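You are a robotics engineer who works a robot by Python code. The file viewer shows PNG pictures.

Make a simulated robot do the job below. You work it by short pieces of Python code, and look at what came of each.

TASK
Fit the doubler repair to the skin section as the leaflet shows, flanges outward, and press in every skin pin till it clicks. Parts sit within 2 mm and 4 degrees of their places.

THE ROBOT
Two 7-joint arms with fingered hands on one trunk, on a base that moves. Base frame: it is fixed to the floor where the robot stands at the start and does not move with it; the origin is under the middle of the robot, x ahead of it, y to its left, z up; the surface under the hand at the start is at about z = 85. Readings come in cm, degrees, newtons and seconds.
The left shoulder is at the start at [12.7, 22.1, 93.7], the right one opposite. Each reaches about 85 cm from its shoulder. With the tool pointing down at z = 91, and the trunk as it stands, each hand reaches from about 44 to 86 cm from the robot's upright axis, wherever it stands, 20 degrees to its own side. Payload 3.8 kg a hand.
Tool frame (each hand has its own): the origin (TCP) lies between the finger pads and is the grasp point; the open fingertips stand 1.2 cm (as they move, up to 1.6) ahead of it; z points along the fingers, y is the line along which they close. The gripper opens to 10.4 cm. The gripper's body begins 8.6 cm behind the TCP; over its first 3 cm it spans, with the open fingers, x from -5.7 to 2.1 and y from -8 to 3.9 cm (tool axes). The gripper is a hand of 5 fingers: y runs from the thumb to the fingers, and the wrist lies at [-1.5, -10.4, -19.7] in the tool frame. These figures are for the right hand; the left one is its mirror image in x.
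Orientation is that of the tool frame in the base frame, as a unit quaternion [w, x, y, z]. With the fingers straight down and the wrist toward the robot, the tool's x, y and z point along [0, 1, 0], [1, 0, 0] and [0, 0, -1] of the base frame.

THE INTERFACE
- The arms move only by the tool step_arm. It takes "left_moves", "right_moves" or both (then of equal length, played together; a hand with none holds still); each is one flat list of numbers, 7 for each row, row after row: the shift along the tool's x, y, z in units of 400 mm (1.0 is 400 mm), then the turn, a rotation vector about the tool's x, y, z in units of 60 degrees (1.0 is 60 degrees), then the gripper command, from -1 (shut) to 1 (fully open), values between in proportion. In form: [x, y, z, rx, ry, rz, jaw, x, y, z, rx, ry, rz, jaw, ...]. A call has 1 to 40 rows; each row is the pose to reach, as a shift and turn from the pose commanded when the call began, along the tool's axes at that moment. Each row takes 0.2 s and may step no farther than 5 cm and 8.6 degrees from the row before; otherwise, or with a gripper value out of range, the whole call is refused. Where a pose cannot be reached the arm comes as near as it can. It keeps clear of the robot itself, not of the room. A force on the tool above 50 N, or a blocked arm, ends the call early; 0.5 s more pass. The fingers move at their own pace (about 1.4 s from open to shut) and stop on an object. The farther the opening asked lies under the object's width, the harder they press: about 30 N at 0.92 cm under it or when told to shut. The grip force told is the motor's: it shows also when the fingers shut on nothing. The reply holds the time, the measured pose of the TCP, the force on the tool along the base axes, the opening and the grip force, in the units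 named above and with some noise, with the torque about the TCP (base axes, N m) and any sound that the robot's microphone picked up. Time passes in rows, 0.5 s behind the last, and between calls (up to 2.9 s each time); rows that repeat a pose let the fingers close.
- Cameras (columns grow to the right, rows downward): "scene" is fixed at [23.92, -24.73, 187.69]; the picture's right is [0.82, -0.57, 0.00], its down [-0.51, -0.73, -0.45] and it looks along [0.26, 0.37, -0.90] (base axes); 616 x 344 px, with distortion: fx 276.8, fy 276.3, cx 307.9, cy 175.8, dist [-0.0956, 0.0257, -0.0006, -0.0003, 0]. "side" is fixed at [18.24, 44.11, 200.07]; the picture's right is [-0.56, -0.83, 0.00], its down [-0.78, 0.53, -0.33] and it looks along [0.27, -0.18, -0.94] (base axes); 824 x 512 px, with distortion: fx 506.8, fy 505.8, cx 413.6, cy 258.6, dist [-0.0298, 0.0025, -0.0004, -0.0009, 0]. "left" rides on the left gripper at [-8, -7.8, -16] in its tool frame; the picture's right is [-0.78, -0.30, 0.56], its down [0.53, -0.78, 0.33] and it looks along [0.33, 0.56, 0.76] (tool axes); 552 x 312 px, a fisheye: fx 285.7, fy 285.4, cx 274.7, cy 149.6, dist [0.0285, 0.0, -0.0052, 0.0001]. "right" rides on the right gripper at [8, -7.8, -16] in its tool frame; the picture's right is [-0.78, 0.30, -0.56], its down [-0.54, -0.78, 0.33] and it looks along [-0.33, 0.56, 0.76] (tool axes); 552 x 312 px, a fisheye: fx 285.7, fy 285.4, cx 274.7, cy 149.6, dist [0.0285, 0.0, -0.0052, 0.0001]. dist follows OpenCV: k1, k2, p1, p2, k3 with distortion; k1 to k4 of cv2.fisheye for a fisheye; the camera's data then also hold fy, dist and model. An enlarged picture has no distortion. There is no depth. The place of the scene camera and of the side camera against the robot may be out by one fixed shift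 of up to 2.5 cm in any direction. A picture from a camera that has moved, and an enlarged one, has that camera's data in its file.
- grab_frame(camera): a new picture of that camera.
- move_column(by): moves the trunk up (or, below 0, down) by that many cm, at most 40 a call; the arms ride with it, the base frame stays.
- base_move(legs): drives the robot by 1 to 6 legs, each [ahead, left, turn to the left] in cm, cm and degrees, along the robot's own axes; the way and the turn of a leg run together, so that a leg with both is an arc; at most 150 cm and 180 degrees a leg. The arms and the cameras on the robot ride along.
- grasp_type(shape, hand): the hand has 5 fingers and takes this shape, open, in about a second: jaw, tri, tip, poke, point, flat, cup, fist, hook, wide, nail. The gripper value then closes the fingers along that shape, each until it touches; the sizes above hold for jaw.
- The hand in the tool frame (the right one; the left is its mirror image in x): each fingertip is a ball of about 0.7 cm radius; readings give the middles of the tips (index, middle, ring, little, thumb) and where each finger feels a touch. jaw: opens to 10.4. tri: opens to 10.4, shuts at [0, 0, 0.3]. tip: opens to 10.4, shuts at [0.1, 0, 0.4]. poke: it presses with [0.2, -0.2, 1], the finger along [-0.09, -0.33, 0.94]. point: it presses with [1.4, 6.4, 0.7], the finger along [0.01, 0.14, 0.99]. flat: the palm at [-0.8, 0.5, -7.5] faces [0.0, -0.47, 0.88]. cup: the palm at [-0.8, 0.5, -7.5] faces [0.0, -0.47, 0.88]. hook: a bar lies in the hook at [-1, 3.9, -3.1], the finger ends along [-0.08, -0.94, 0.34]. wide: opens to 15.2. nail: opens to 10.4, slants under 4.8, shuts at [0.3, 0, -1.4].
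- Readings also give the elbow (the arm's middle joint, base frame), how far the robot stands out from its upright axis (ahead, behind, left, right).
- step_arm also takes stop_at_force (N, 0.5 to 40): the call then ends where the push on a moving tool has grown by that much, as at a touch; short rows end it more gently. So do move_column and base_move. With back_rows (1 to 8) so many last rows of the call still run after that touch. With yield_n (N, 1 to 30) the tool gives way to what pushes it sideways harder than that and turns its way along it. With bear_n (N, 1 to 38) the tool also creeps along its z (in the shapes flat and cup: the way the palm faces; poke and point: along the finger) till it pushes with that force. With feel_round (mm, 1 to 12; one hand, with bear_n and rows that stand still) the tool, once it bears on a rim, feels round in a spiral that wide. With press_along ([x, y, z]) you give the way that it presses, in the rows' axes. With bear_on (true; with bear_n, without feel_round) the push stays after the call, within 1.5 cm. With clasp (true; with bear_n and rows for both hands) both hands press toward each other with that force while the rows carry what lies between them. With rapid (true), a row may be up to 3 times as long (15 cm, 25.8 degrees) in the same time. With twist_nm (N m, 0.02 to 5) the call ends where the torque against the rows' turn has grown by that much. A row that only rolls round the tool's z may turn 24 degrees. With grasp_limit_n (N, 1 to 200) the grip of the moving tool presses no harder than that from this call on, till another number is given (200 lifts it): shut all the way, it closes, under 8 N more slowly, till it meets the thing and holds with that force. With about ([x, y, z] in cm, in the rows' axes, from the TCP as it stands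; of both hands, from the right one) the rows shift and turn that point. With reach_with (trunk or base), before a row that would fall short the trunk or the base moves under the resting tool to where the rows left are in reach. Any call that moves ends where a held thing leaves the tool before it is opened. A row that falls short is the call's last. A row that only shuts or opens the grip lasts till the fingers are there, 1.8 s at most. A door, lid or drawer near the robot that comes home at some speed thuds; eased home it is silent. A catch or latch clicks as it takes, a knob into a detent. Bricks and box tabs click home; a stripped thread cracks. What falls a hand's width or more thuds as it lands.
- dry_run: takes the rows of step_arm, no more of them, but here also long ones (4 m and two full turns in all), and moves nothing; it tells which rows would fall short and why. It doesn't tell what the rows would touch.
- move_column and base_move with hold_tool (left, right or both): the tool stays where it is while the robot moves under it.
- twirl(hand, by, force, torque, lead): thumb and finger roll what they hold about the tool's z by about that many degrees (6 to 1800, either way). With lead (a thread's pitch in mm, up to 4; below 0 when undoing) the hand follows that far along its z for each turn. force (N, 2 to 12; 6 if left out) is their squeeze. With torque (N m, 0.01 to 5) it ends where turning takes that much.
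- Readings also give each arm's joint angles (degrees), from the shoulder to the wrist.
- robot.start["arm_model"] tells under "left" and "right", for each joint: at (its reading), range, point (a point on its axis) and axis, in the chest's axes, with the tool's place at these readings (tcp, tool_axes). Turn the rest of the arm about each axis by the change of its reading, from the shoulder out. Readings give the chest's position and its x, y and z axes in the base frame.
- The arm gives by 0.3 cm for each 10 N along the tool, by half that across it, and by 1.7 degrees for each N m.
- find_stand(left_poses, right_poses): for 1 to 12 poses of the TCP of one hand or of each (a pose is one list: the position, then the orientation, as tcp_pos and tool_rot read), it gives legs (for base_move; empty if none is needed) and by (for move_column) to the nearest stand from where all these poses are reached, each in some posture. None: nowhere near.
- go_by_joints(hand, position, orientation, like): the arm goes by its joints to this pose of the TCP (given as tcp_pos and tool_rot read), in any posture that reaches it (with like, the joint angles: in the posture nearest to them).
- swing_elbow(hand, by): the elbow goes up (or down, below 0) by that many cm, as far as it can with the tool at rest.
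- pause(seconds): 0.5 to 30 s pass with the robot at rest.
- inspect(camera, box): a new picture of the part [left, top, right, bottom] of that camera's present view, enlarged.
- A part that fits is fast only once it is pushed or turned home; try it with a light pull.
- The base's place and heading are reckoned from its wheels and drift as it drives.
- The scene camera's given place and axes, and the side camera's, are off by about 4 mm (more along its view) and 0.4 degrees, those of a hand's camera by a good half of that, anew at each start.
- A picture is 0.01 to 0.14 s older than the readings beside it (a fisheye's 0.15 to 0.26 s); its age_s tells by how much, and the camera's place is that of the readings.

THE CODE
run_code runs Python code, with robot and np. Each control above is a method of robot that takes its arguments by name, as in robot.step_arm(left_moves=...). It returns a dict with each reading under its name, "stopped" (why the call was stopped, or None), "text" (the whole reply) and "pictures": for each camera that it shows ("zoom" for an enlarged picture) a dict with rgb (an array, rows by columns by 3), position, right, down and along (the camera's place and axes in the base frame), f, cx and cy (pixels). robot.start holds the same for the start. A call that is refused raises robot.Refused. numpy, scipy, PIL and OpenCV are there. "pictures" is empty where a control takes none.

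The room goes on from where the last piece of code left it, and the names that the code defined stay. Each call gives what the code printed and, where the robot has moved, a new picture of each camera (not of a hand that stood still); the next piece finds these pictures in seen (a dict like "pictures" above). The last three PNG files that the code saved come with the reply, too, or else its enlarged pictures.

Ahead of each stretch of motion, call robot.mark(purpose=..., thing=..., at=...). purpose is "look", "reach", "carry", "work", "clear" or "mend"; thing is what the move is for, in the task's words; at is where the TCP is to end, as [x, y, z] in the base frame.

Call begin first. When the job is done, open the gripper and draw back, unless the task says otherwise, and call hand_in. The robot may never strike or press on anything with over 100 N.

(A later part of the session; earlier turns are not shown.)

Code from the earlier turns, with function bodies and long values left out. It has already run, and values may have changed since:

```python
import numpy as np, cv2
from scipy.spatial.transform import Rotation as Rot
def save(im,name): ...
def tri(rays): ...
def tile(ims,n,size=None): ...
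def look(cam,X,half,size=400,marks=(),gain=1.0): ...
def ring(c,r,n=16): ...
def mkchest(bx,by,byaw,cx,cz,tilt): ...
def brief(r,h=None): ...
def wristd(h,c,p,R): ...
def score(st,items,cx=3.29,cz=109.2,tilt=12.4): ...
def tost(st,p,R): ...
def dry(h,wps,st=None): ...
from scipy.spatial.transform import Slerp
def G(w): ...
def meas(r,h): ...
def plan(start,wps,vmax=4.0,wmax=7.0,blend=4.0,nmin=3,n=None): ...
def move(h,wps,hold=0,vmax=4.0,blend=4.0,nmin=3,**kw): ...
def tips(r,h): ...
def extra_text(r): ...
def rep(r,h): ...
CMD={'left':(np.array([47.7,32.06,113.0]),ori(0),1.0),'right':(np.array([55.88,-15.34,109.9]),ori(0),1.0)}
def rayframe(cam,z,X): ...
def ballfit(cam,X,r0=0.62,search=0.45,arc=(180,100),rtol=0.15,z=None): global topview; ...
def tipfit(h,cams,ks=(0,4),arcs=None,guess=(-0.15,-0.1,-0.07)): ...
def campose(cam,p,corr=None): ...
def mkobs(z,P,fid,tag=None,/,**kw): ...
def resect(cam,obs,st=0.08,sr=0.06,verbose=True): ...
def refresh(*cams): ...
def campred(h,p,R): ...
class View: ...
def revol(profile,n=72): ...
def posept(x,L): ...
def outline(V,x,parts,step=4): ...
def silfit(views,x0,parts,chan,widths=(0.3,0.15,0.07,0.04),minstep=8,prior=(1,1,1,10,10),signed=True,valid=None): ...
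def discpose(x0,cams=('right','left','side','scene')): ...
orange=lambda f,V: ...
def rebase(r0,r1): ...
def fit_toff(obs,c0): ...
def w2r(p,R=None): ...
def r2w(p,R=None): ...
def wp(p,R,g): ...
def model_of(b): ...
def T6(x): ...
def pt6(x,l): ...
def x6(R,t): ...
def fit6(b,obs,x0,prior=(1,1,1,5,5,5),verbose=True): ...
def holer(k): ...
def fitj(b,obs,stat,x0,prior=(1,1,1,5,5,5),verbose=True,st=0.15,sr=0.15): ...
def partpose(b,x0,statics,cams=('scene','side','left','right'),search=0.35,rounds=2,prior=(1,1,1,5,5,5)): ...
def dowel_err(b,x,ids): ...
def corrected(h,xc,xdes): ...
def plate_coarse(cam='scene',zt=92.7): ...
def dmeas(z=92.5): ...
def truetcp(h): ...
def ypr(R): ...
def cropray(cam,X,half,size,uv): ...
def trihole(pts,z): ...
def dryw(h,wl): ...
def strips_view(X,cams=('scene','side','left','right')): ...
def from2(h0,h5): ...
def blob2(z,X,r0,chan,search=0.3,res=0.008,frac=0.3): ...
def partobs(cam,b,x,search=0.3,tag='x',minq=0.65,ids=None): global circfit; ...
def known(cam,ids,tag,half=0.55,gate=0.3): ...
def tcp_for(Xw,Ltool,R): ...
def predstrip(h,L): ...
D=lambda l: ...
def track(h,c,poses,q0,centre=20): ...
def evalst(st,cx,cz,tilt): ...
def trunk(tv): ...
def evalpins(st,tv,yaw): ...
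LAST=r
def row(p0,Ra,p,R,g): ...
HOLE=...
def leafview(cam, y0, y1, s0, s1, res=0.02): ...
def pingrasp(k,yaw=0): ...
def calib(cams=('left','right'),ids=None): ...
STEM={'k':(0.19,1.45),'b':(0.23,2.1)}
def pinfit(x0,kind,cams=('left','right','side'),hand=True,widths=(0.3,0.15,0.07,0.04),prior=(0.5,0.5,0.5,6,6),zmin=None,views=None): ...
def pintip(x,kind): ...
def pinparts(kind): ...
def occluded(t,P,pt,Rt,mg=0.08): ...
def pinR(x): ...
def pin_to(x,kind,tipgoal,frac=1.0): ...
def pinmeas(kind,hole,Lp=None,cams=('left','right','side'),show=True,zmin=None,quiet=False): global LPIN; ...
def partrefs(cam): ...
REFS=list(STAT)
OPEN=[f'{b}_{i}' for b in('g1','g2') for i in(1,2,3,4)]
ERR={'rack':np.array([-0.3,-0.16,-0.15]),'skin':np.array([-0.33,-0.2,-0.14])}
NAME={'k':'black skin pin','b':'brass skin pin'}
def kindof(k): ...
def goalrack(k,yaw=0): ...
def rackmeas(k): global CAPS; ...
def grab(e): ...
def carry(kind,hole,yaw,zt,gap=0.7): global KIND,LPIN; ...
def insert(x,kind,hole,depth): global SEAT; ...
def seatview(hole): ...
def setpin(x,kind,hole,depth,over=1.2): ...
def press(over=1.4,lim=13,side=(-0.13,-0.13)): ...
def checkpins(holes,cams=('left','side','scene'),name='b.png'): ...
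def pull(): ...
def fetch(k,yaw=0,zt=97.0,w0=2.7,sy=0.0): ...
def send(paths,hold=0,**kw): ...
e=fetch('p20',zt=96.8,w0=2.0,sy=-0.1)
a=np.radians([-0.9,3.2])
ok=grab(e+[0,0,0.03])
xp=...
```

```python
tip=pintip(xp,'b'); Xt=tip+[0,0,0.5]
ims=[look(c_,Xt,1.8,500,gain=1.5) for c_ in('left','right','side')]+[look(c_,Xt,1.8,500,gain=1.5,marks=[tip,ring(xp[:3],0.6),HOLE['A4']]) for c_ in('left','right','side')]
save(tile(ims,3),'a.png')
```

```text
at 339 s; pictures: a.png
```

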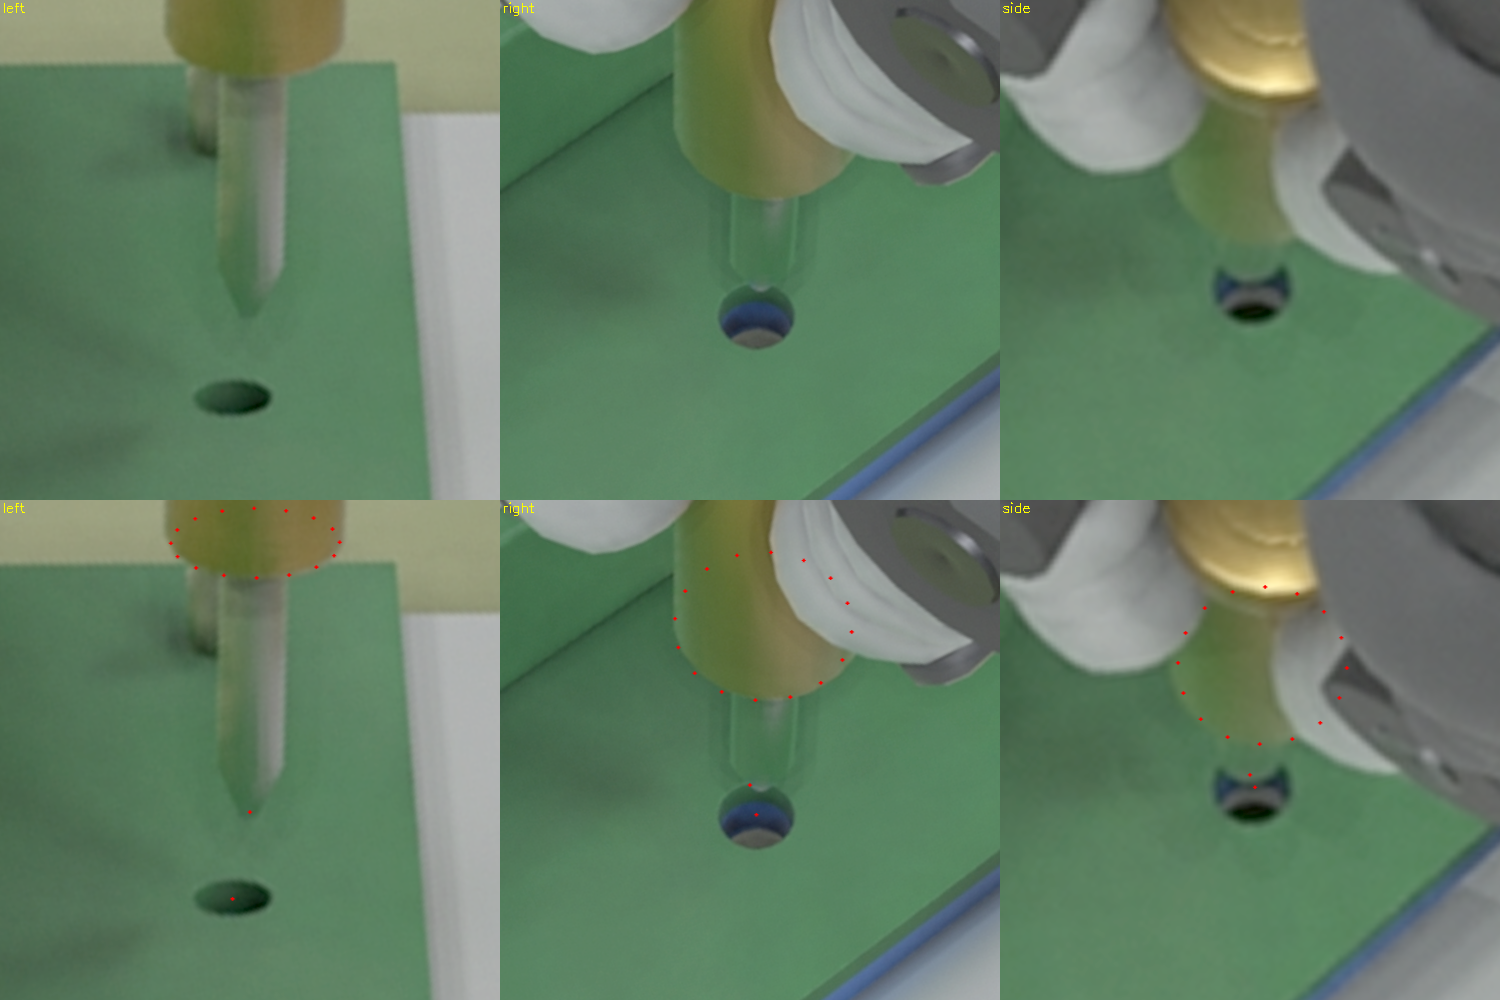

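```python
X_,e_=tri([cropray('left',Xt,1.8,500,(247,314)),cropray('right',Xt,1.8,500,(261,284)),cropray('side',Xt,1.8,500,(253,272))]); print(X_-HOLE['A4'],e_)
STEM['b']=(0.24,2.15)
def pinfit(x0,kind,cams=('left','right','side'),hand=True,widths=(0.3,0.15,0.07,0.04),prior=(0.5,0.5,0.5,6,6),zmin=None,views=None):
    pt,Rt=truetcp('right'); parts=pinparts(kind); x=np.array(x0,float)
    views=views or [View(c,x[:3]+[0,0,0.8],3.1) for c in cams]
    def chan(f,V): return f if kind=='k' else np.dstack([f[...,0]*0.7,2.2*(f[...,0]-f[...,1]),1.6*(f[...,0]-f[...,2])])
    for it,ws in enumerate((widths[:2],widths[1:],widths[2:])):
        xc=x.copy()
        def valid(V,L,q,n):
            P=posept(xc,L); ok=~occluded(V.t,P,pt,Rt) if hand else np.ones(len(P),bool)
            if V.cam!='left': ok&=L[:,2]>-0.01
            if zmin is not None: ok&=P[:,2]>zmin
            return ok
        x,sd,info,ims=silfit(views,x,parts,chan,widths=ws,minstep=6,prior=prior,signed=False,valid=valid)
    out=[]
    for V in views:
        im=V.im.copy(); L,q,n=outline(V,x,parts,step=9); ok=valid(V,L,q,n)
        for p_,o in zip(q,ok): cv2.circle(im,(int(p_[0]*16),int(p_[1]*16)),16,(255,0,0) if o else (0,120,255),-1,cv2.LINE_AA,4)
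        out.append(im)
    return x,sd,info,out,views
for cams in(('left','right','side'),('left','right')):
    x2,sd,info,ims,VW=pinfit(xp,'b',cams=cams); print(x2,info,pintip(x2,'b')-HOLE['A4'])
save(tile(ims,3),'a.png')
```

```text
[-0.121  0.096  0.728] [0.015084559253842271, 0.03201581465087357, 0.026607218834103507]
[48.71  14.458 93.839  1.638 -1.191] [('left', 0.57, -0.003), ('right', 0.33, 0.002), ('side', 0.19, -0.008)] [-0.115  0.135  0.744]
[48.708 14.454 93.844  1.456 -1.253] [('left', 0.55, -0.003), ('right', 0.34, -0.001)] [-0.115  0.124  0.749]
at 339 s; pictures: a.png
```

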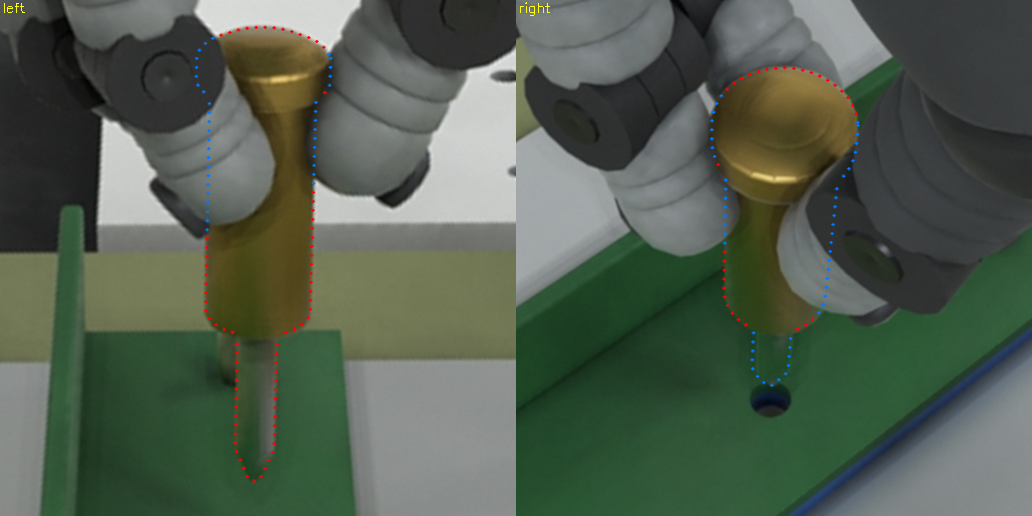

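```python
xp=x2.copy()
print(setpin(xp,'b','A4',1.25,over=1.3))
```

```text
t=341.0 stop=stopped in row 7 (right hand): the force on the tool changed by as much as was asked; the commanded pose now lies on the row's line, as far along as the tool got 
 right p=[48.87, 13.84, 95.88] ypr=[ 2.9  1.8 -2.1] F=[-0.1, 0.3, -1.3] T=[-0.02, -0.01, -0.03] w=0.41 gf=7.2 q=[  85.   23.  -90.  100. -136.   73. -111.] el=[ 22. -16. 117.]
  tips [[0.87, 0.69, 0.42], [-0.84, 0.91, 0.41], [-2.54, -0.54, -6.62], [-3.68, -0.61, -7.11], [0.1, -1.14, 0.28]] cmd-meas [0. 0. 0.] chest [-3.81, 20.12, 121.83]
  >> right_touch: [[0.5, 0.38, 0.34], [-0.63, 0.46, 0.23], -, -, [-0.05, -0.56, 0.28]] | right joints allow a turn about the tool's z of: [120.0, -40.0] | stopped in row 7 (right hand): the force on the tool changed by as much as was asked; the commanded pose now lies on the row's line, as far along as the tool got
False
at 341 s; pictures: scene, right, side, a.png
```

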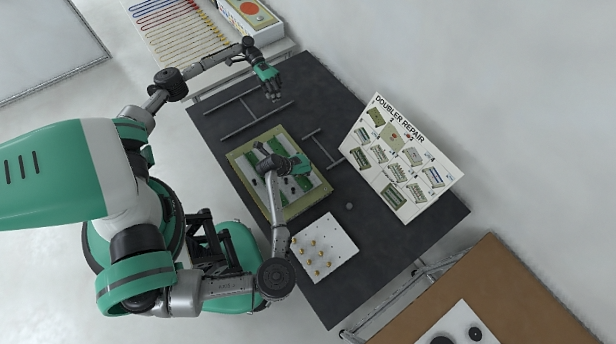

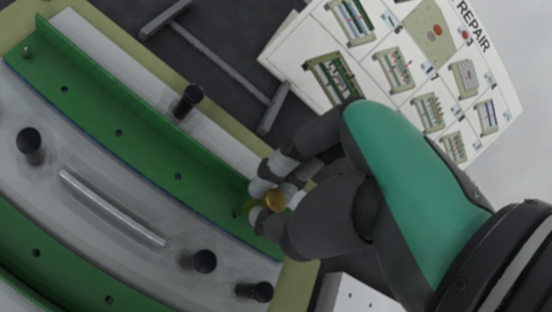

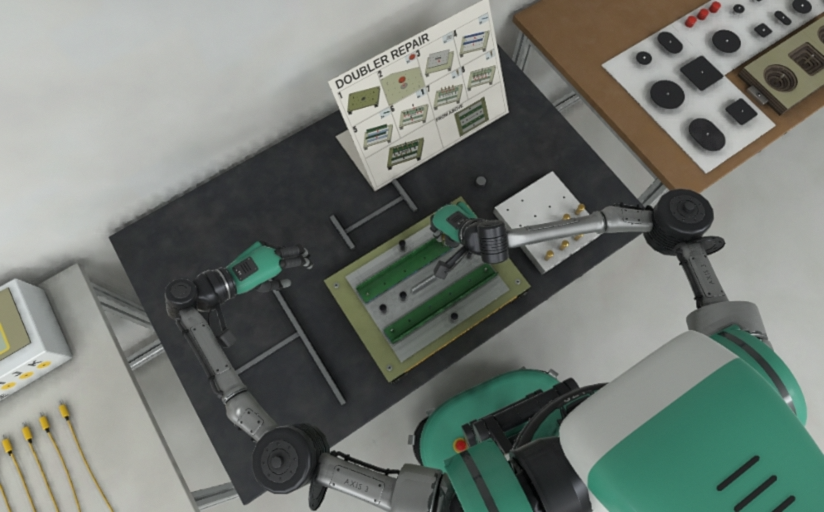

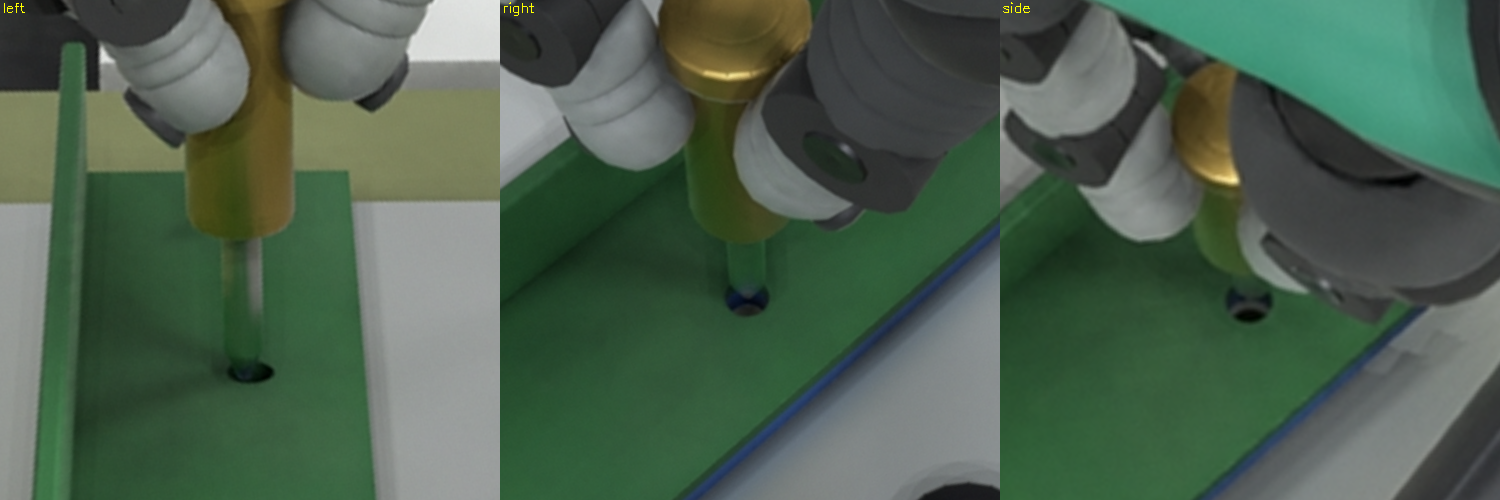

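```python
xp,_=pinmeas('b','A4',cams=('left','right'),zmin=HOLE['A4'][2]+0.05,quiet=True)
print(CMD['right'][0],SEAT)
```

```text
pin [48.99 14.37 93.05  0.01  1.24] [('left', 0.45, -0.005), ('right', 0.36, -0.001)] | tip-hole [ 0.07 -0.02 -0.04] | in tool [0.12 0.07 2.56] [-2.2  2.9] | tcp err [-0.45  0.18 -0.27]
[48.87 13.84 95.88] [48.691 14.005 93.485]
at 341 s; pictures: a.png
```

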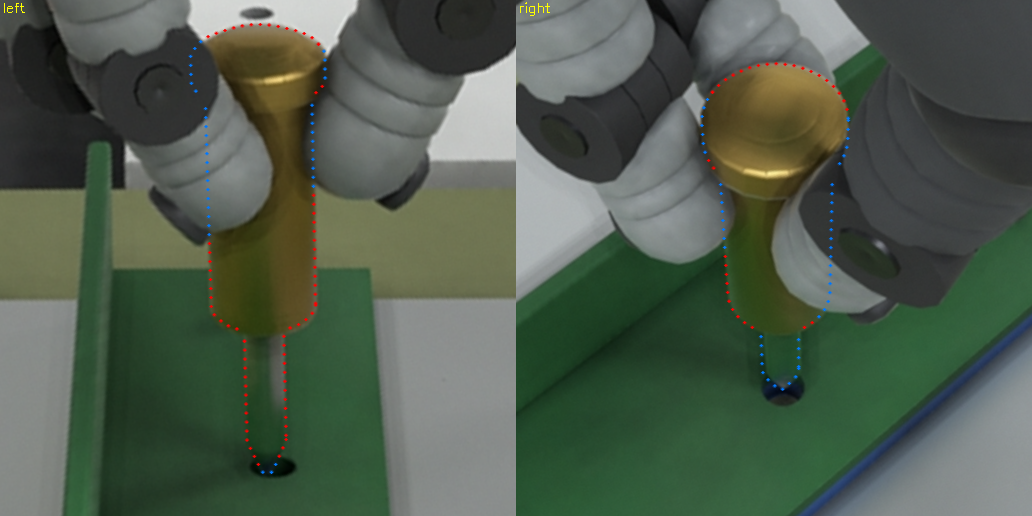

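```python
p,R,g=CMD['right']; p=np.r_[SEAT[:2],p[2]]; CMD['right']=(p,R,g)
w=p+[-0.13,0.02,0]; SEAT=w-[0,0,2.11]
r=send({'right':[(w-[0,0,z_],R,g) for z_ in(0.03,0.2,0.45,0.75,1.0,1.2)]},stop_at_force=6); rep(r,'right')
if not r['stopped']:
    s_=press(1.3); print('snap',s_)
    if s_: print('pull',pull())
seatview('A4')
```

```text
t=342.5 stop=None 
 right p=[48.62, 14.18, 94.6] ypr=[ 2.9  1.9 -2.2] F=[0.2, -0.4, 3.0] T=[0.04, -0.03, -0.01] w=0.47 gf=8.0 q=[  84.   23.  -91.  100. -137.   73. -110.] el=[ 22. -16. 116.]
  tips [[0.87, 0.69, 0.42], [-0.84, 0.91, 0.41], [-2.53, -0.39, -6.48], [-3.68, -0.61, -7.11], [-0.02, -1.16, 0.35]] cmd-meas [-0.06 -0.16  0.08] chest [-3.81, 20.13, 121.83]
  >> right_touch: [[0.51, 0.42, 0.46], [-0.55, 0.47, 0.43], -, -, [-0.13, -0.47, 0.16]] | right joints allow a turn about the tool's z of: [120.0, -40.0]
t=344.3 stop=None 
 right p=[48.31, 14.07, 93.4] ypr=[ 2.7  2.4 -1.8] F=[0.5, 0.8, 16.3] T=[-0.06, -0.06, 0.0] w=0.58 gf=13.2 q=[  83.   24.  -92.  100. -139.   71. -109.] el=[ 21. -16. 116.]
  tips [[0.93, 0.56, 0.41], [-1.02, 0.83, 0.34], [-2.53, -0.39, -6.48], [-3.68, -0.61, -7.11], [0.08, -0.92, 0.19]] cmd-meas [ 0.13 -0.18 -0.93] chest [-3.84, 20.12, 121.86]
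  >> right_touch: [[0.48, 0.51, 0.45], [-0.6, 0.61, 0.47], -, -, [-0.07, -0.45, 0.27]] | right joints allow a turn about the tool's z of: [120.0, -40.0] | heard: snap
snap True
t=345.8 stop=None 
 right p=[48.43, 13.89, 93.52] ypr=[ 2.8  1.8 -2.1] F=[1.7, 1.1, -0.4] T=[0.0, -0.02, -0.06] w=0.42 gf=7.5 q=[  84.   24.  -92.  100. -138.   72. -109.] el=[ 22. -16. 116.]
  tips [[0.9, 0.73, 0.47], [-0.89, 1.02, 0.45], [-2.53, -0.39, -6.48], [-3.68, -0.61, -7.11], [-0.06, -1.01, 0.3]] cmd-meas [ 0.01 -0.    0.18] chest [-3.67, 20.03, 121.82]
  >> left_mean force: [-0.21, 0.42, 0.02] | right_mean force: [1.08, 1.74, -0.5] | right_touch: [[0.49, 0.52, 0.41], [-0.55, 0.72, 0.38], -, -, [-0.14, -0.46, 0.22]] | right joints allow a turn about the tool's z of: [120.0, -40.0]
pull -0.5
at 346 s; pictures: scene, right, side, a.png
```

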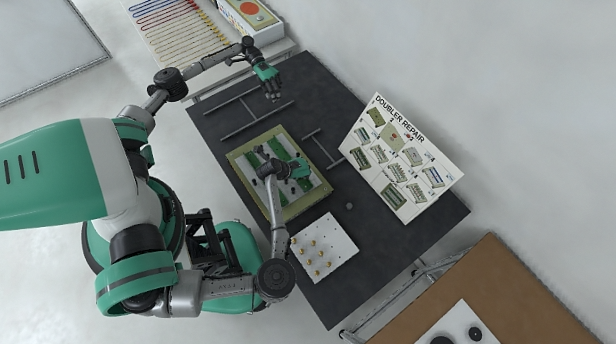

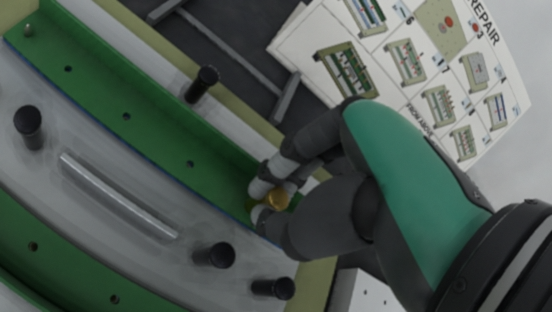

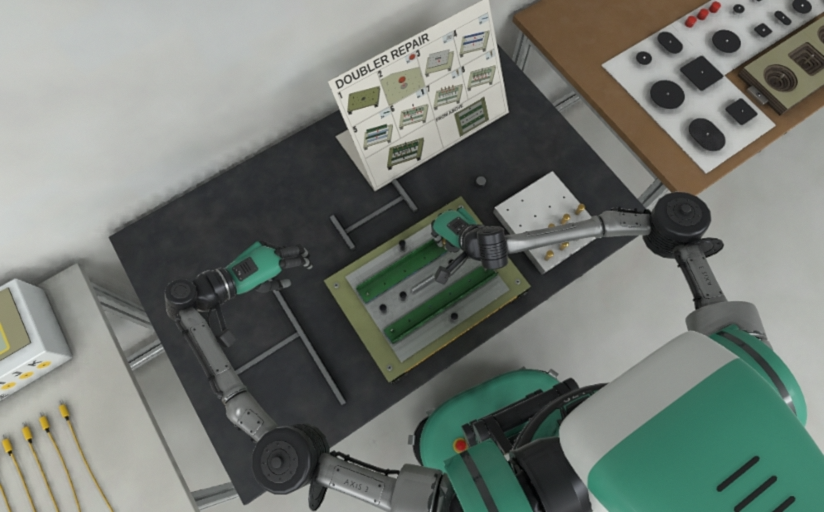

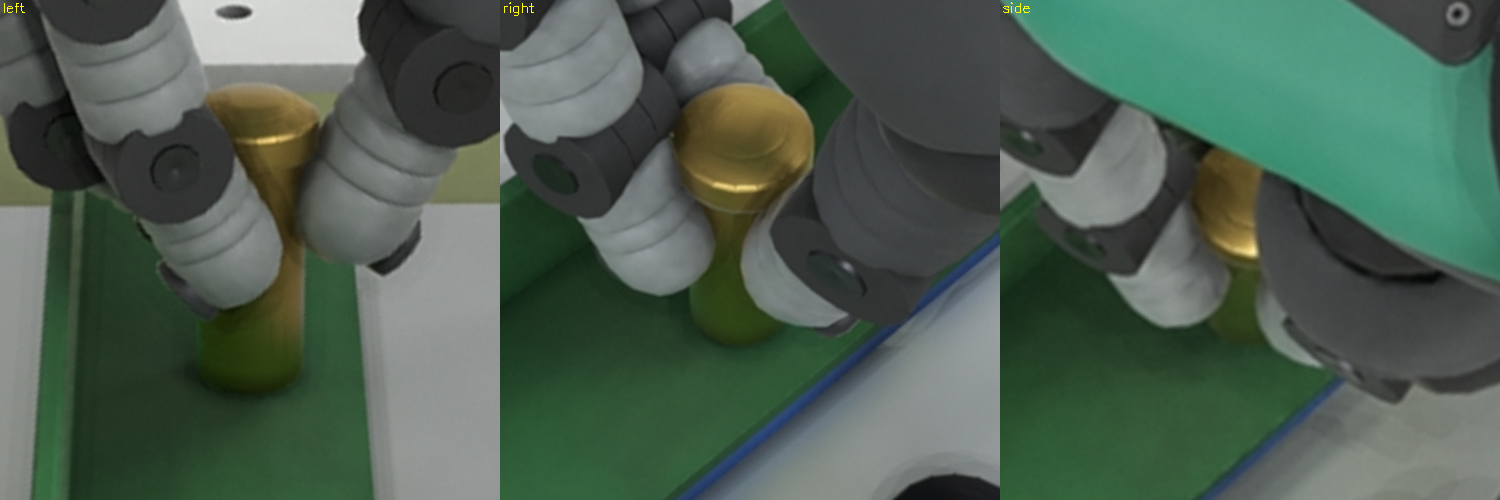

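```python
def morepull(dz=0.35):
    p,R,g=CMD['right']; r=send({'right':[(p+[0,0,dz],R,g)]},hold=2); rep(r,'right'); return r['right_mean force'][2]
print(morepull())
seatview('A4')
```

```text
t=346.7 stop=None 
 right p=[48.36, 13.97, 93.81] ypr=[ 2.8  1.7 -2.1] F=[1.4, 1.4, -5.1] T=[-0.03, -0.02, 0.02] w=0.21 gf=7.5 q=[  84.   24.  -92.  100. -138.   72. -110.] el=[ 21. -16. 116.]
  tips [[0.77, 0.58, 0.48], [-0.91, 0.88, 0.52], [-2.51, -0.45, -6.58], [-3.68, -0.61, -7.11], [-0.16, -0.66, 0.22]] cmd-meas [ 0.08 -0.08  0.24] chest [-3.62, 20.01, 121.82]
  >> left_mean force: [0.08, 0.03, -0.15] | right_mean force: [1.01, 1.3, -5.0] | right_touch: [[0.51, 0.57, 0.39], [-0.5, 0.72, 1.25], -, -, [-0.1, -0.5, 0.07]] | right joints allow a turn about the tool's z of: [120.0, -40.0]
-5.0
at 347 s; pictures: scene, side, a.png
```

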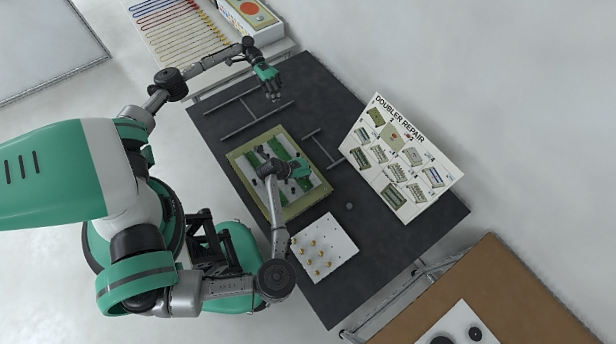

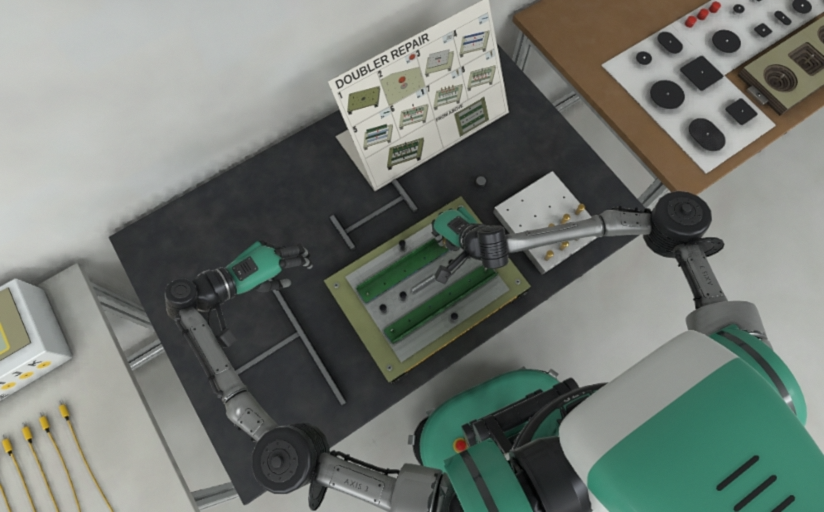

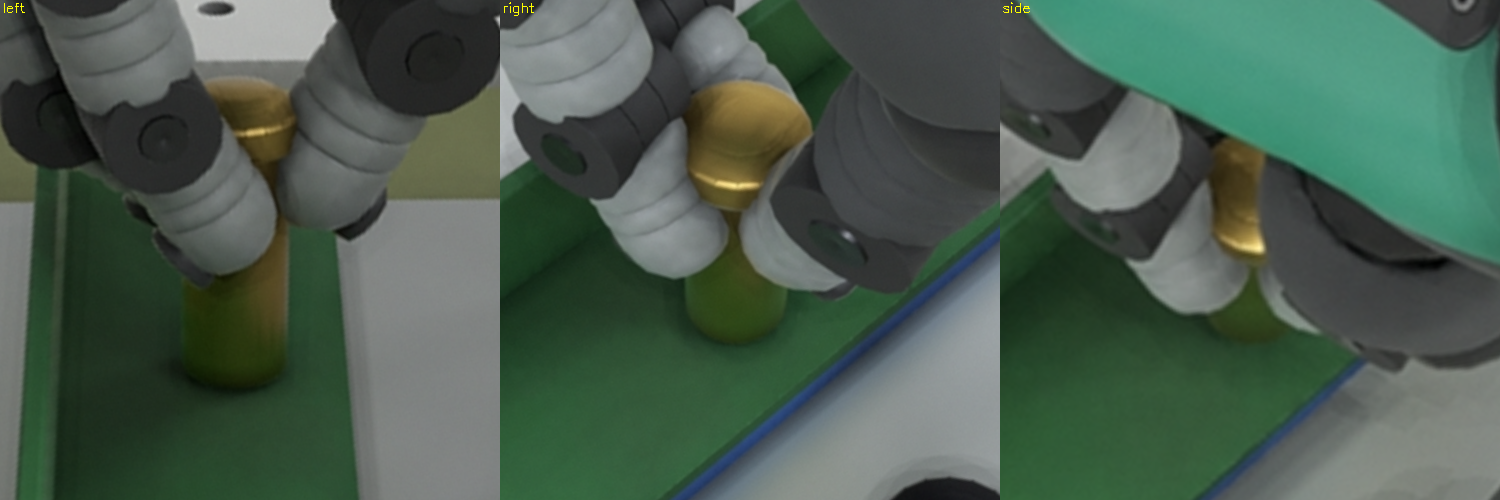

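```python
OPEN.remove('g2_4')
def pull():
    p,R,g=CMD['right']; zm=LAST['right_tcp_pos'][2]
    r=send({'right':[(np.r_[p[:2],z_],R,g) for z_ in((p[2]+zm)/2,zm+0.1,zm+0.4)]},hold=2,grasp_limit_n=7.9); rep(r,'right')
    f=r['right_mean force'][2]
    return f if f<-2.5 else morepull(0.3)
_pinmeas=pinmeas
def pinmeas(kind,hole,Lp=None,cams=('left','right'),**kw): return _pinmeas(kind,hole,Lp=Lp,cams=cams,**kw)
def calib(cams=('left','right'),ids=None):
    for c_ in cams:
        o,i=known(c_,REFS,'x',half=0.9,gate=0.6); o=o+partrefs(c_)[0]
        if len(o)>=2: resect(c_,o,st=0.2,sr=0.1)
        else: print('few refs',c_,len(o))
e=fetch('p21',zt=97.2,w0=2.0,sy=-0.05)
checkpins(['A4'])
```

```text
opened 1.98 [-0.4, -0.5, -0.2] None
t=351.5 stop=None 
 right p=[38.44, -9.42, 90.4] ypr=[-0.2 -0.   0.2] F=[-0.1, 1.0, 0.8] T=[0.02, -0.01, -0.03] w=2.61 gf=0.1 q=[  77.   71.  -92.  123. -136.   53. -123.] el=[  3. -31. 118.]
  tips [[0.81, 2.01, 0.45], [-0.92, 2.02, 0.51], [-2.49, -0.68, -5.52], [-3.59, -0.83, -6.16], [-0.01, -2.1, 0.26]] cmd-meas [ 0.07 -0.01  0.32] chest [-3.71, 20.0, 121.82]
  >> left_mean force: [0.16, 0.17, -0.16] | right_mean force: [0.29, -0.18, -0.12] | right joints allow a turn about the tool's z of: [320.0, -30.0]
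rack pin in tool [ 0.11  0.26 -0.14] [('right', 0.42, -0.001)] -> shift [ 0.   -0.03 -0.  ]
resect left 10 dt(world) [-0.056 -0.05   0.159] dr [-0.045 -0.087  0.051] res med 0.005 max 0.014
A4 [-0.02  0.01  0.09  1.51  0.6 ] [('left', 0.59), ('side', 0.69), ('scene', 0.54)]
at 352 s; pictures: scene, right, side, a.png, b.png
```

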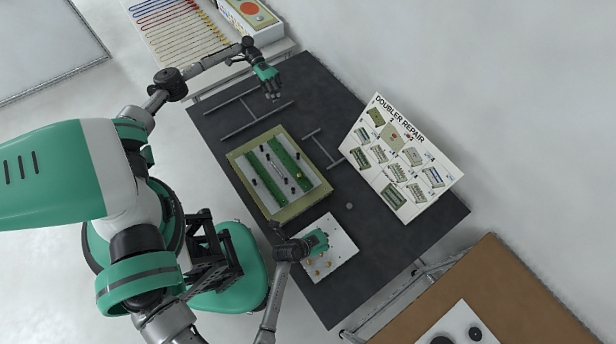

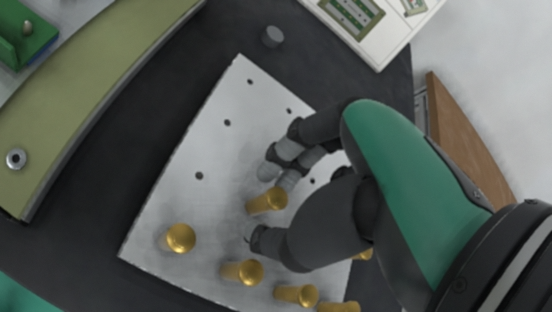

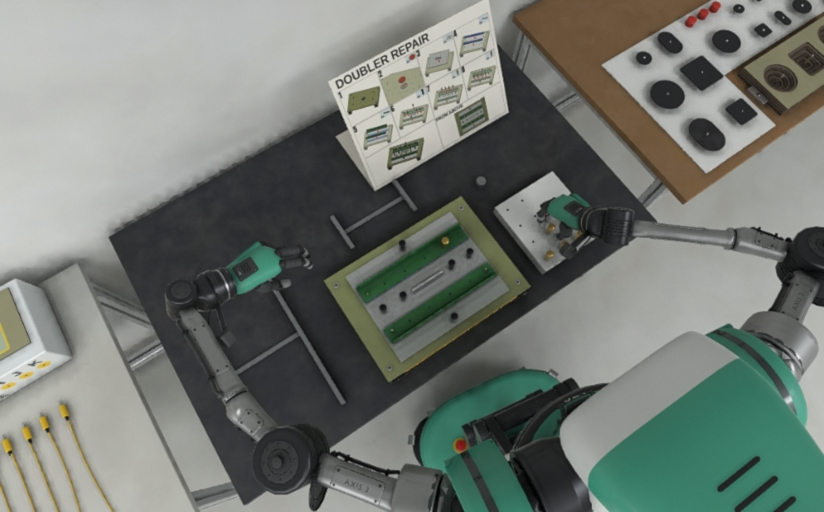

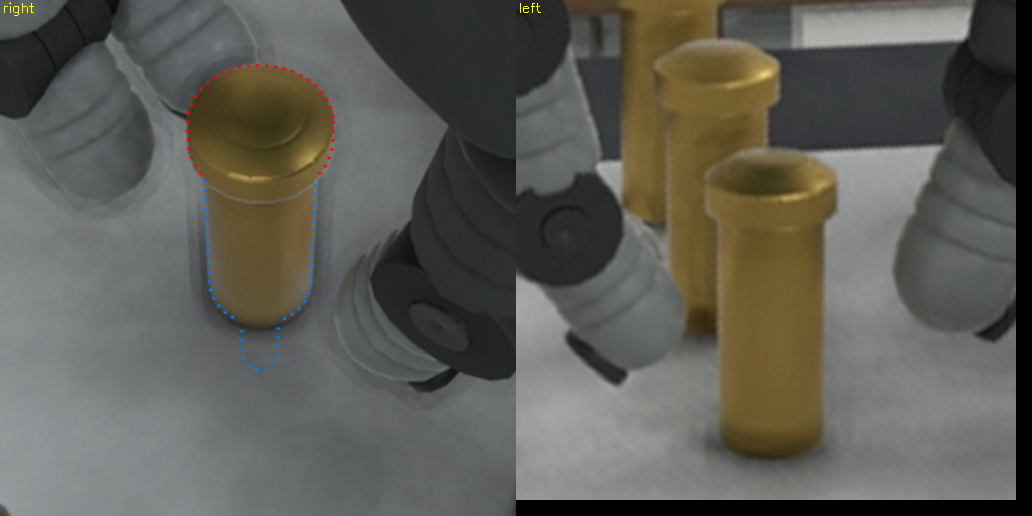

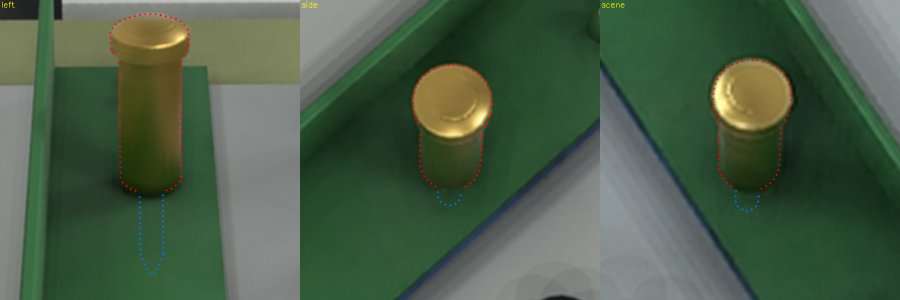

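```python
p,R,g=CMD['right']; CMD['right']=(p-[0,0,0.38],R,g)
a=np.radians([-1.3,2.8]); LP0=(np.array([0.14,0.13,2.63]),np.r_[a,-np.sqrt(1-a@a)]); ERR['skin']=np.array([-0.36,-0.02,0.08])
ok=grab(e+[0,0,0.42]); print(ok)
if ok: xp=carry('b','A3',3,100.2,gap=0.7)
```

```text
t=353.7 stop=None 
 right p=[38.39, -9.49, 90.86] ypr=[-0.2 -0.   0.2] F=[0.6, 0.2, 0.6] T=[0.03, 0.01, 0.01] w=0.79 gf=5.6 q=[  77.   72.  -92.  124. -135.   54. -124.] el=[  3. -31. 118.]
  tips [[0.92, 1.07, 0.36], [-0.82, 0.94, 0.41], [-2.57, -0.69, -6.26], [-3.56, -0.75, -6.69], [0.03, -1.04, 0.23]] cmd-meas [ 0.13  0.02 -0.1 ] chest [-3.69, 19.99, 121.82]
  >> left_mean force: [-0.08, 0.08, -0.01] | right_mean force: [0.39, -0.31, 0.32] | right_touch: [[0.58, 0.68, 0.3], [-0.48, 0.62, 0.29], -, -, [0.15, -0.45, -0.04]] | right joints allow a turn about the tool's z of: [320.0, -30.0]
True
t=358.0 stop=None 
 right p=[48.55, 19.53, 96.48] ypr=[ 2.5  2.7 -1. ] F=[-0.1, -0.1, -0.7] T=[-0.01, 0.01, -0.03] w=0.59 gf=5.5 q=[  87.   15.  -92.   96. -136.   75. -106.] el=[ 23. -12. 118.]
  tips [[0.92, 1.07, 0.36], [-0.9, 0.81, 0.45], [-2.54, -0.44, -6.63], [-3.77, -0.6, -7.05], [-0.02, -0.99, 0.29]] cmd-meas [ 0.03 -0.13 -0.14] chest [-3.68, 20.02, 121.77]
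  >> left_mean force: [-0.07, -0.15, -0.06] | right_mean force: [-0.05, 0.37, -0.36] | right_touch: [[0.53, 0.72, 0.25], [-0.58, 0.48, 0.36], -, -, [0.18, -0.56, 0.14]] | right joints allow a turn about the tool's z of: [90.0, -50.0]
pin [48.94 19.94 93.57 -0.57  0.23] [('left', 0.6, -0.008), ('right', 0.35, -0.003)] | tip-hole [0.07 0.13 0.47] | in tool [0.19 0.19 2.7 ] [-0.5  2.9] | tcp err [-0.33  0.07 -0.08]
at 358 s; pictures: scene, right, side, a.png
```

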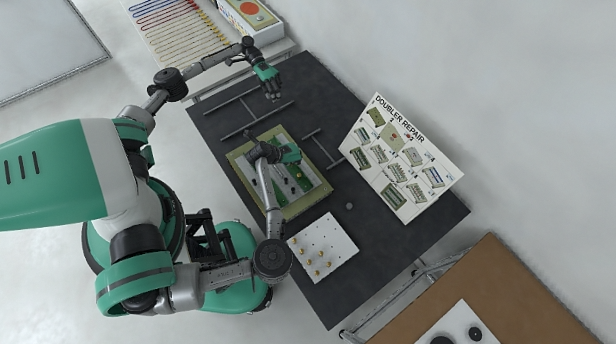

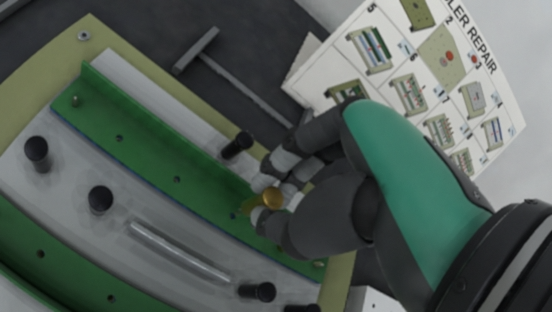

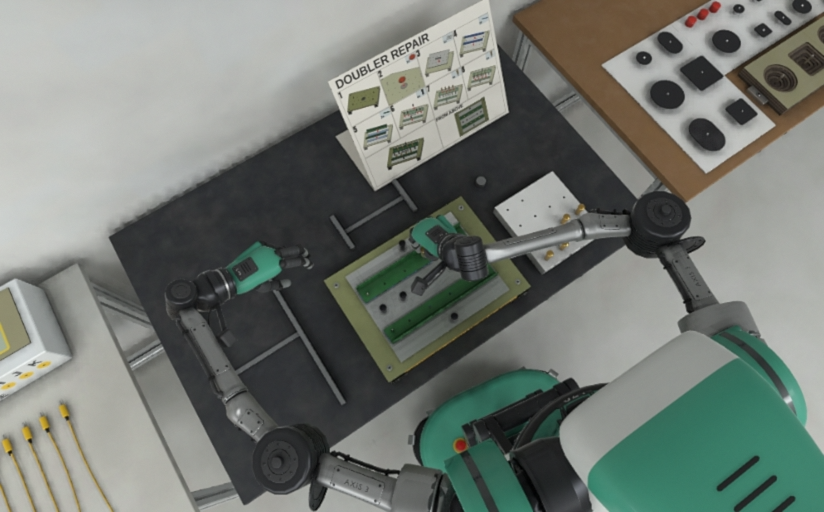

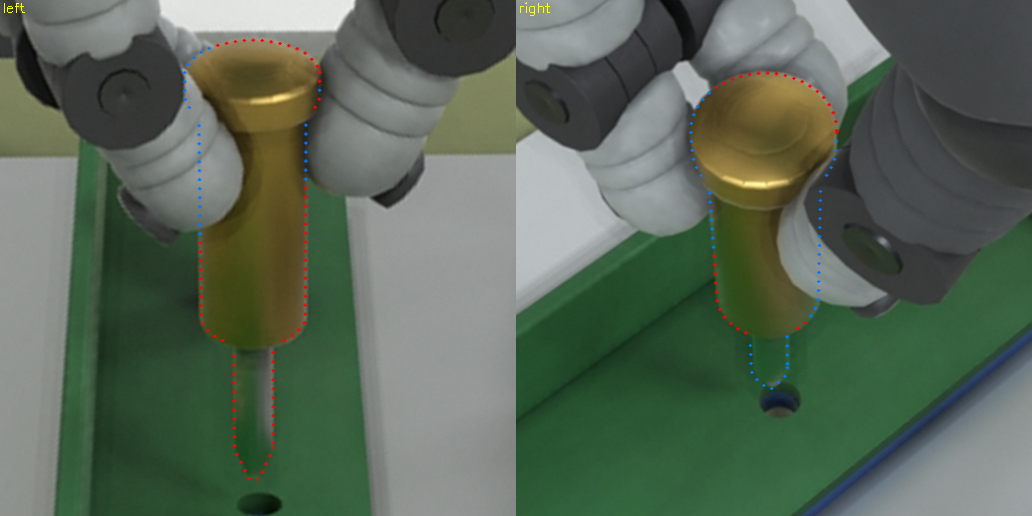

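```python
def insert(x,kind,hole,depth):
    global SEAT
    tl=np.linalg.norm(x[3:5]); frac=0 if tl<1.3 else 0.8
    w,R,g=pin_to(x,kind,HOLE[hole]+[0,0,0.3],frac); p0,Ra,_=CMD['right']
    robot.mark(purpose='work',thing=NAME[kind],at=[float(v) for v in w-[0,0,0.3+STEM[kind][1]]])
    Rm=Slerp([0,1],Rot.from_matrix([Ra,R]))(0.7).as_matrix()
    n=int(np.ceil((depth+0.3-0.2)/0.3)); dz=np.r_[0.05,np.linspace(0.2,depth+0.3,n+1)]
    r=send({'right':[(p0+(w-p0)*[0.7,0.7,0.5],Rm,g),(w,R,g)]+[(w-[0,0,z_],R,g) for z_ in dz]},stop_at_force=5.5); rep(r,'right')
    if r['stopped']: CMD['right']=(np.r_[w[:2],CMD['right'][0][2]],R,g)
    SEAT=w-[0,0,0.3+STEM[kind][1]]
    return r
print(setpin(xp,'b','A3',1.2,over=1.3))
```

```text
t=360.3 stop=None 
 right p=[48.44, 19.32, 95.02] ypr=[ 2.7  2.6 -1.1] F=[0.2, 0.2, 2.5] T=[0.01, -0.01, 0.0] w=0.58 gf=7.3 q=[  86.   15.  -93.   96. -137.   74. -105.] el=[ 23. -12. 117.]
  tips [[0.89, 0.94, 0.43], [-0.9, 0.83, 0.35], [-2.54, -0.44, -6.63], [-3.77, -0.6, -7.05], [-0.02, -0.99, 0.29]] cmd-meas [ 0.08 -0.05 -0.35] chest [-3.72, 20.0, 121.77]
  >> right_touch: [[0.57, 0.62, 0.41], [-0.49, 0.48, 0.26], -, -, [0.04, -0.38, 0.19]] | right joints allow a turn about the tool's z of: [100.0, -50.0]
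t=362.1 stop=None 
 right p=[48.51, 19.17, 93.63] ypr=[ 2.5  3.2 -0.9] F=[0.7, -0.8, 13.0] T=[0.02, -0.06, 0.01] w=0.77 gf=12.9 q=[  85.   15.  -94.   95. -139.   72. -104.] el=[ 23. -12. 116.]
  tips [[0.89, 0.94, 0.43], [-0.9, 0.83, 0.35], [-2.54, -0.44, -6.63], [-3.77, -0.6, -7.05], [0.04, -0.88, 0.21]] cmd-meas [-0.12 -0.04 -1.21] chest [-3.77, 20.1, 121.74]
  >> right_touch: [[0.57, 0.65, 0.4], [-0.47, 0.53, 0.61], -, -, [0.07, -0.4, 0.2]] | right joints allow a turn about the tool's z of: [90.0, -50.0] | heard: snap
snap True
t=363.6 stop=None 
 right p=[48.4, 19.11, 93.88] ypr=[ 2.5  2.7 -1.1] F=[0.2, 0.6, -8.7] T=[0.04, 0.05, -0.03] w=0.58 gf=7.7 q=[  85.   15.  -94.   96. -138.   73. -104.] el=[ 23. -12. 117.]
  tips [[0.89, 1.2, 0.3], [-0.95, 0.71, 0.36], [-2.54, -0.44, -6.63], [-3.77, -0.6, -7.05], [0.04, -0.88, 0.21]] cmd-meas [-0.01  0.02  0.15] chest [-3.6, 20.16, 121.62]
  >> left_mean force: [-0.17, 0.1, -0.03] | right_mean force: [0.59, 1.66, -7.88] | right_touch: [[0.63, 0.81, 0.4], [-0.51, 0.71, 0.13], -, -, [0.1, -0.37, 0.01]] | right joints allow a turn about the tool's z of: [100.0, -50.0]
pull -7.88
True
at 364 s; pictures: scene, right, side, a.png
```

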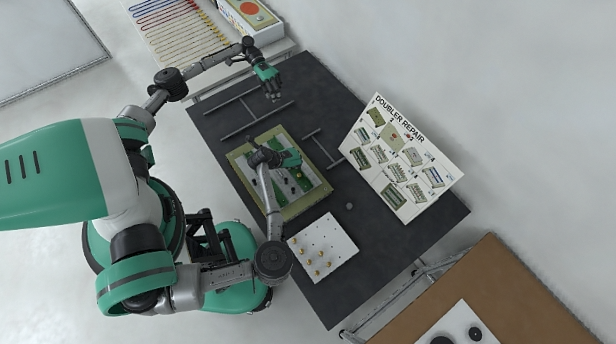

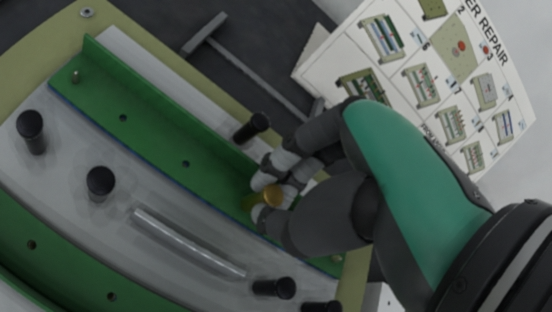

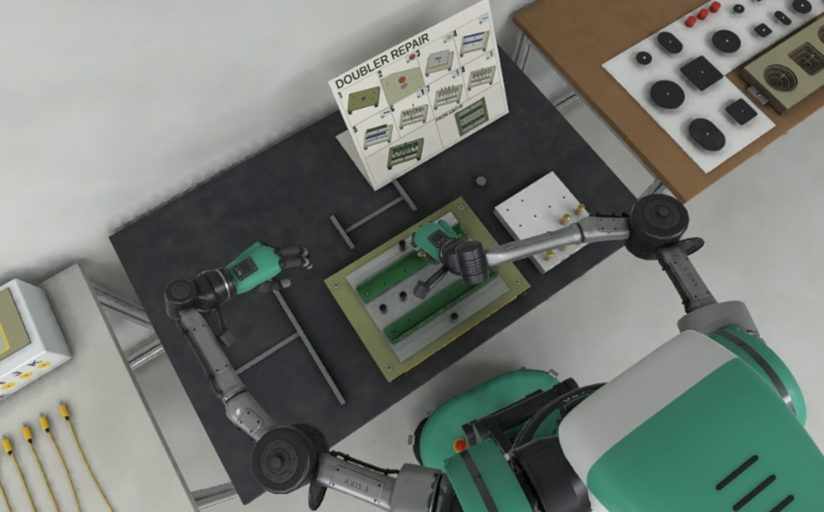

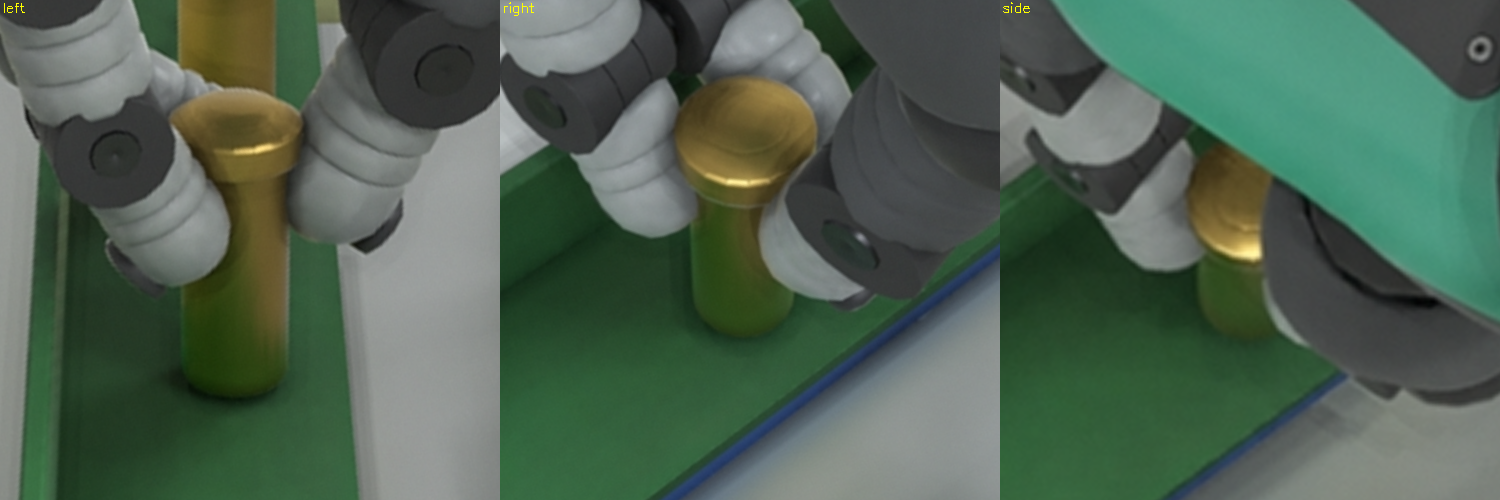

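```python
OPEN.remove('g2_3')
def pull():
    p,R,g=CMD['right']; zm=LAST['right_tcp_pos'][2]
    r=send({'right':[(np.r_[p[:2],z_],R,g) for z_ in((p[2]+zm)/2,zm+0.05,zm+0.28)]},hold=2,grasp_limit_n=7.9); rep(r,'right')
    f=r['right_mean force'][2]
    return f if f<-2.5 else morepull(0.3)
e=fetch('p22',zt=97.2,w0=2.0,sy=-0.05)
checkpins(['A3'])
```

```text
opened 2.12 [-0.4, 0.1, -0.4] None
t=368.9 stop=None 
 right p=[38.4, -13.91, 90.96] ypr=[-0.5 -0.   0.2] F=[-0.6, -0.3, -0.9] T=[0.0, 0.0, 0.01] w=2.48 gf=0.0 q=[  80.   77.  -94.  120. -130.   48. -131.] el=[  0. -31. 119.]
  tips [[0.89, 1.96, 0.45], [-0.92, 2.0, 0.38], [-2.58, -0.77, -5.5], [-3.77, -0.8, -6.2], [0.03, -2.08, 0.31]] cmd-meas [ 0.1  -0.02 -0.24] chest [-3.84, 20.09, 121.67]
  >> left_mean force: [-0.03, 0.04, -0.01] | right_mean force: [0.36, 0.37, 0.17] | right joints allow a turn about the tool's z of: [330.0, -20.0]
rack pin in tool [0.21 0.15 0.29] [('right', 0.42, 0.0)] -> shift [-0.11  0.07  0.  ]
resect left 9 dt(world) [-0.108 -0.018  0.072] dr [-0.02   0.039 -0.076] res med 0.007 max 0.015
A3 [-0.03  0.03  0.25  0.28  0.18] [('left', 0.55), ('side', 0.72), ('scene', 0.54)]
at 369 s; pictures: scene, right, side, a.png, b.png
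```

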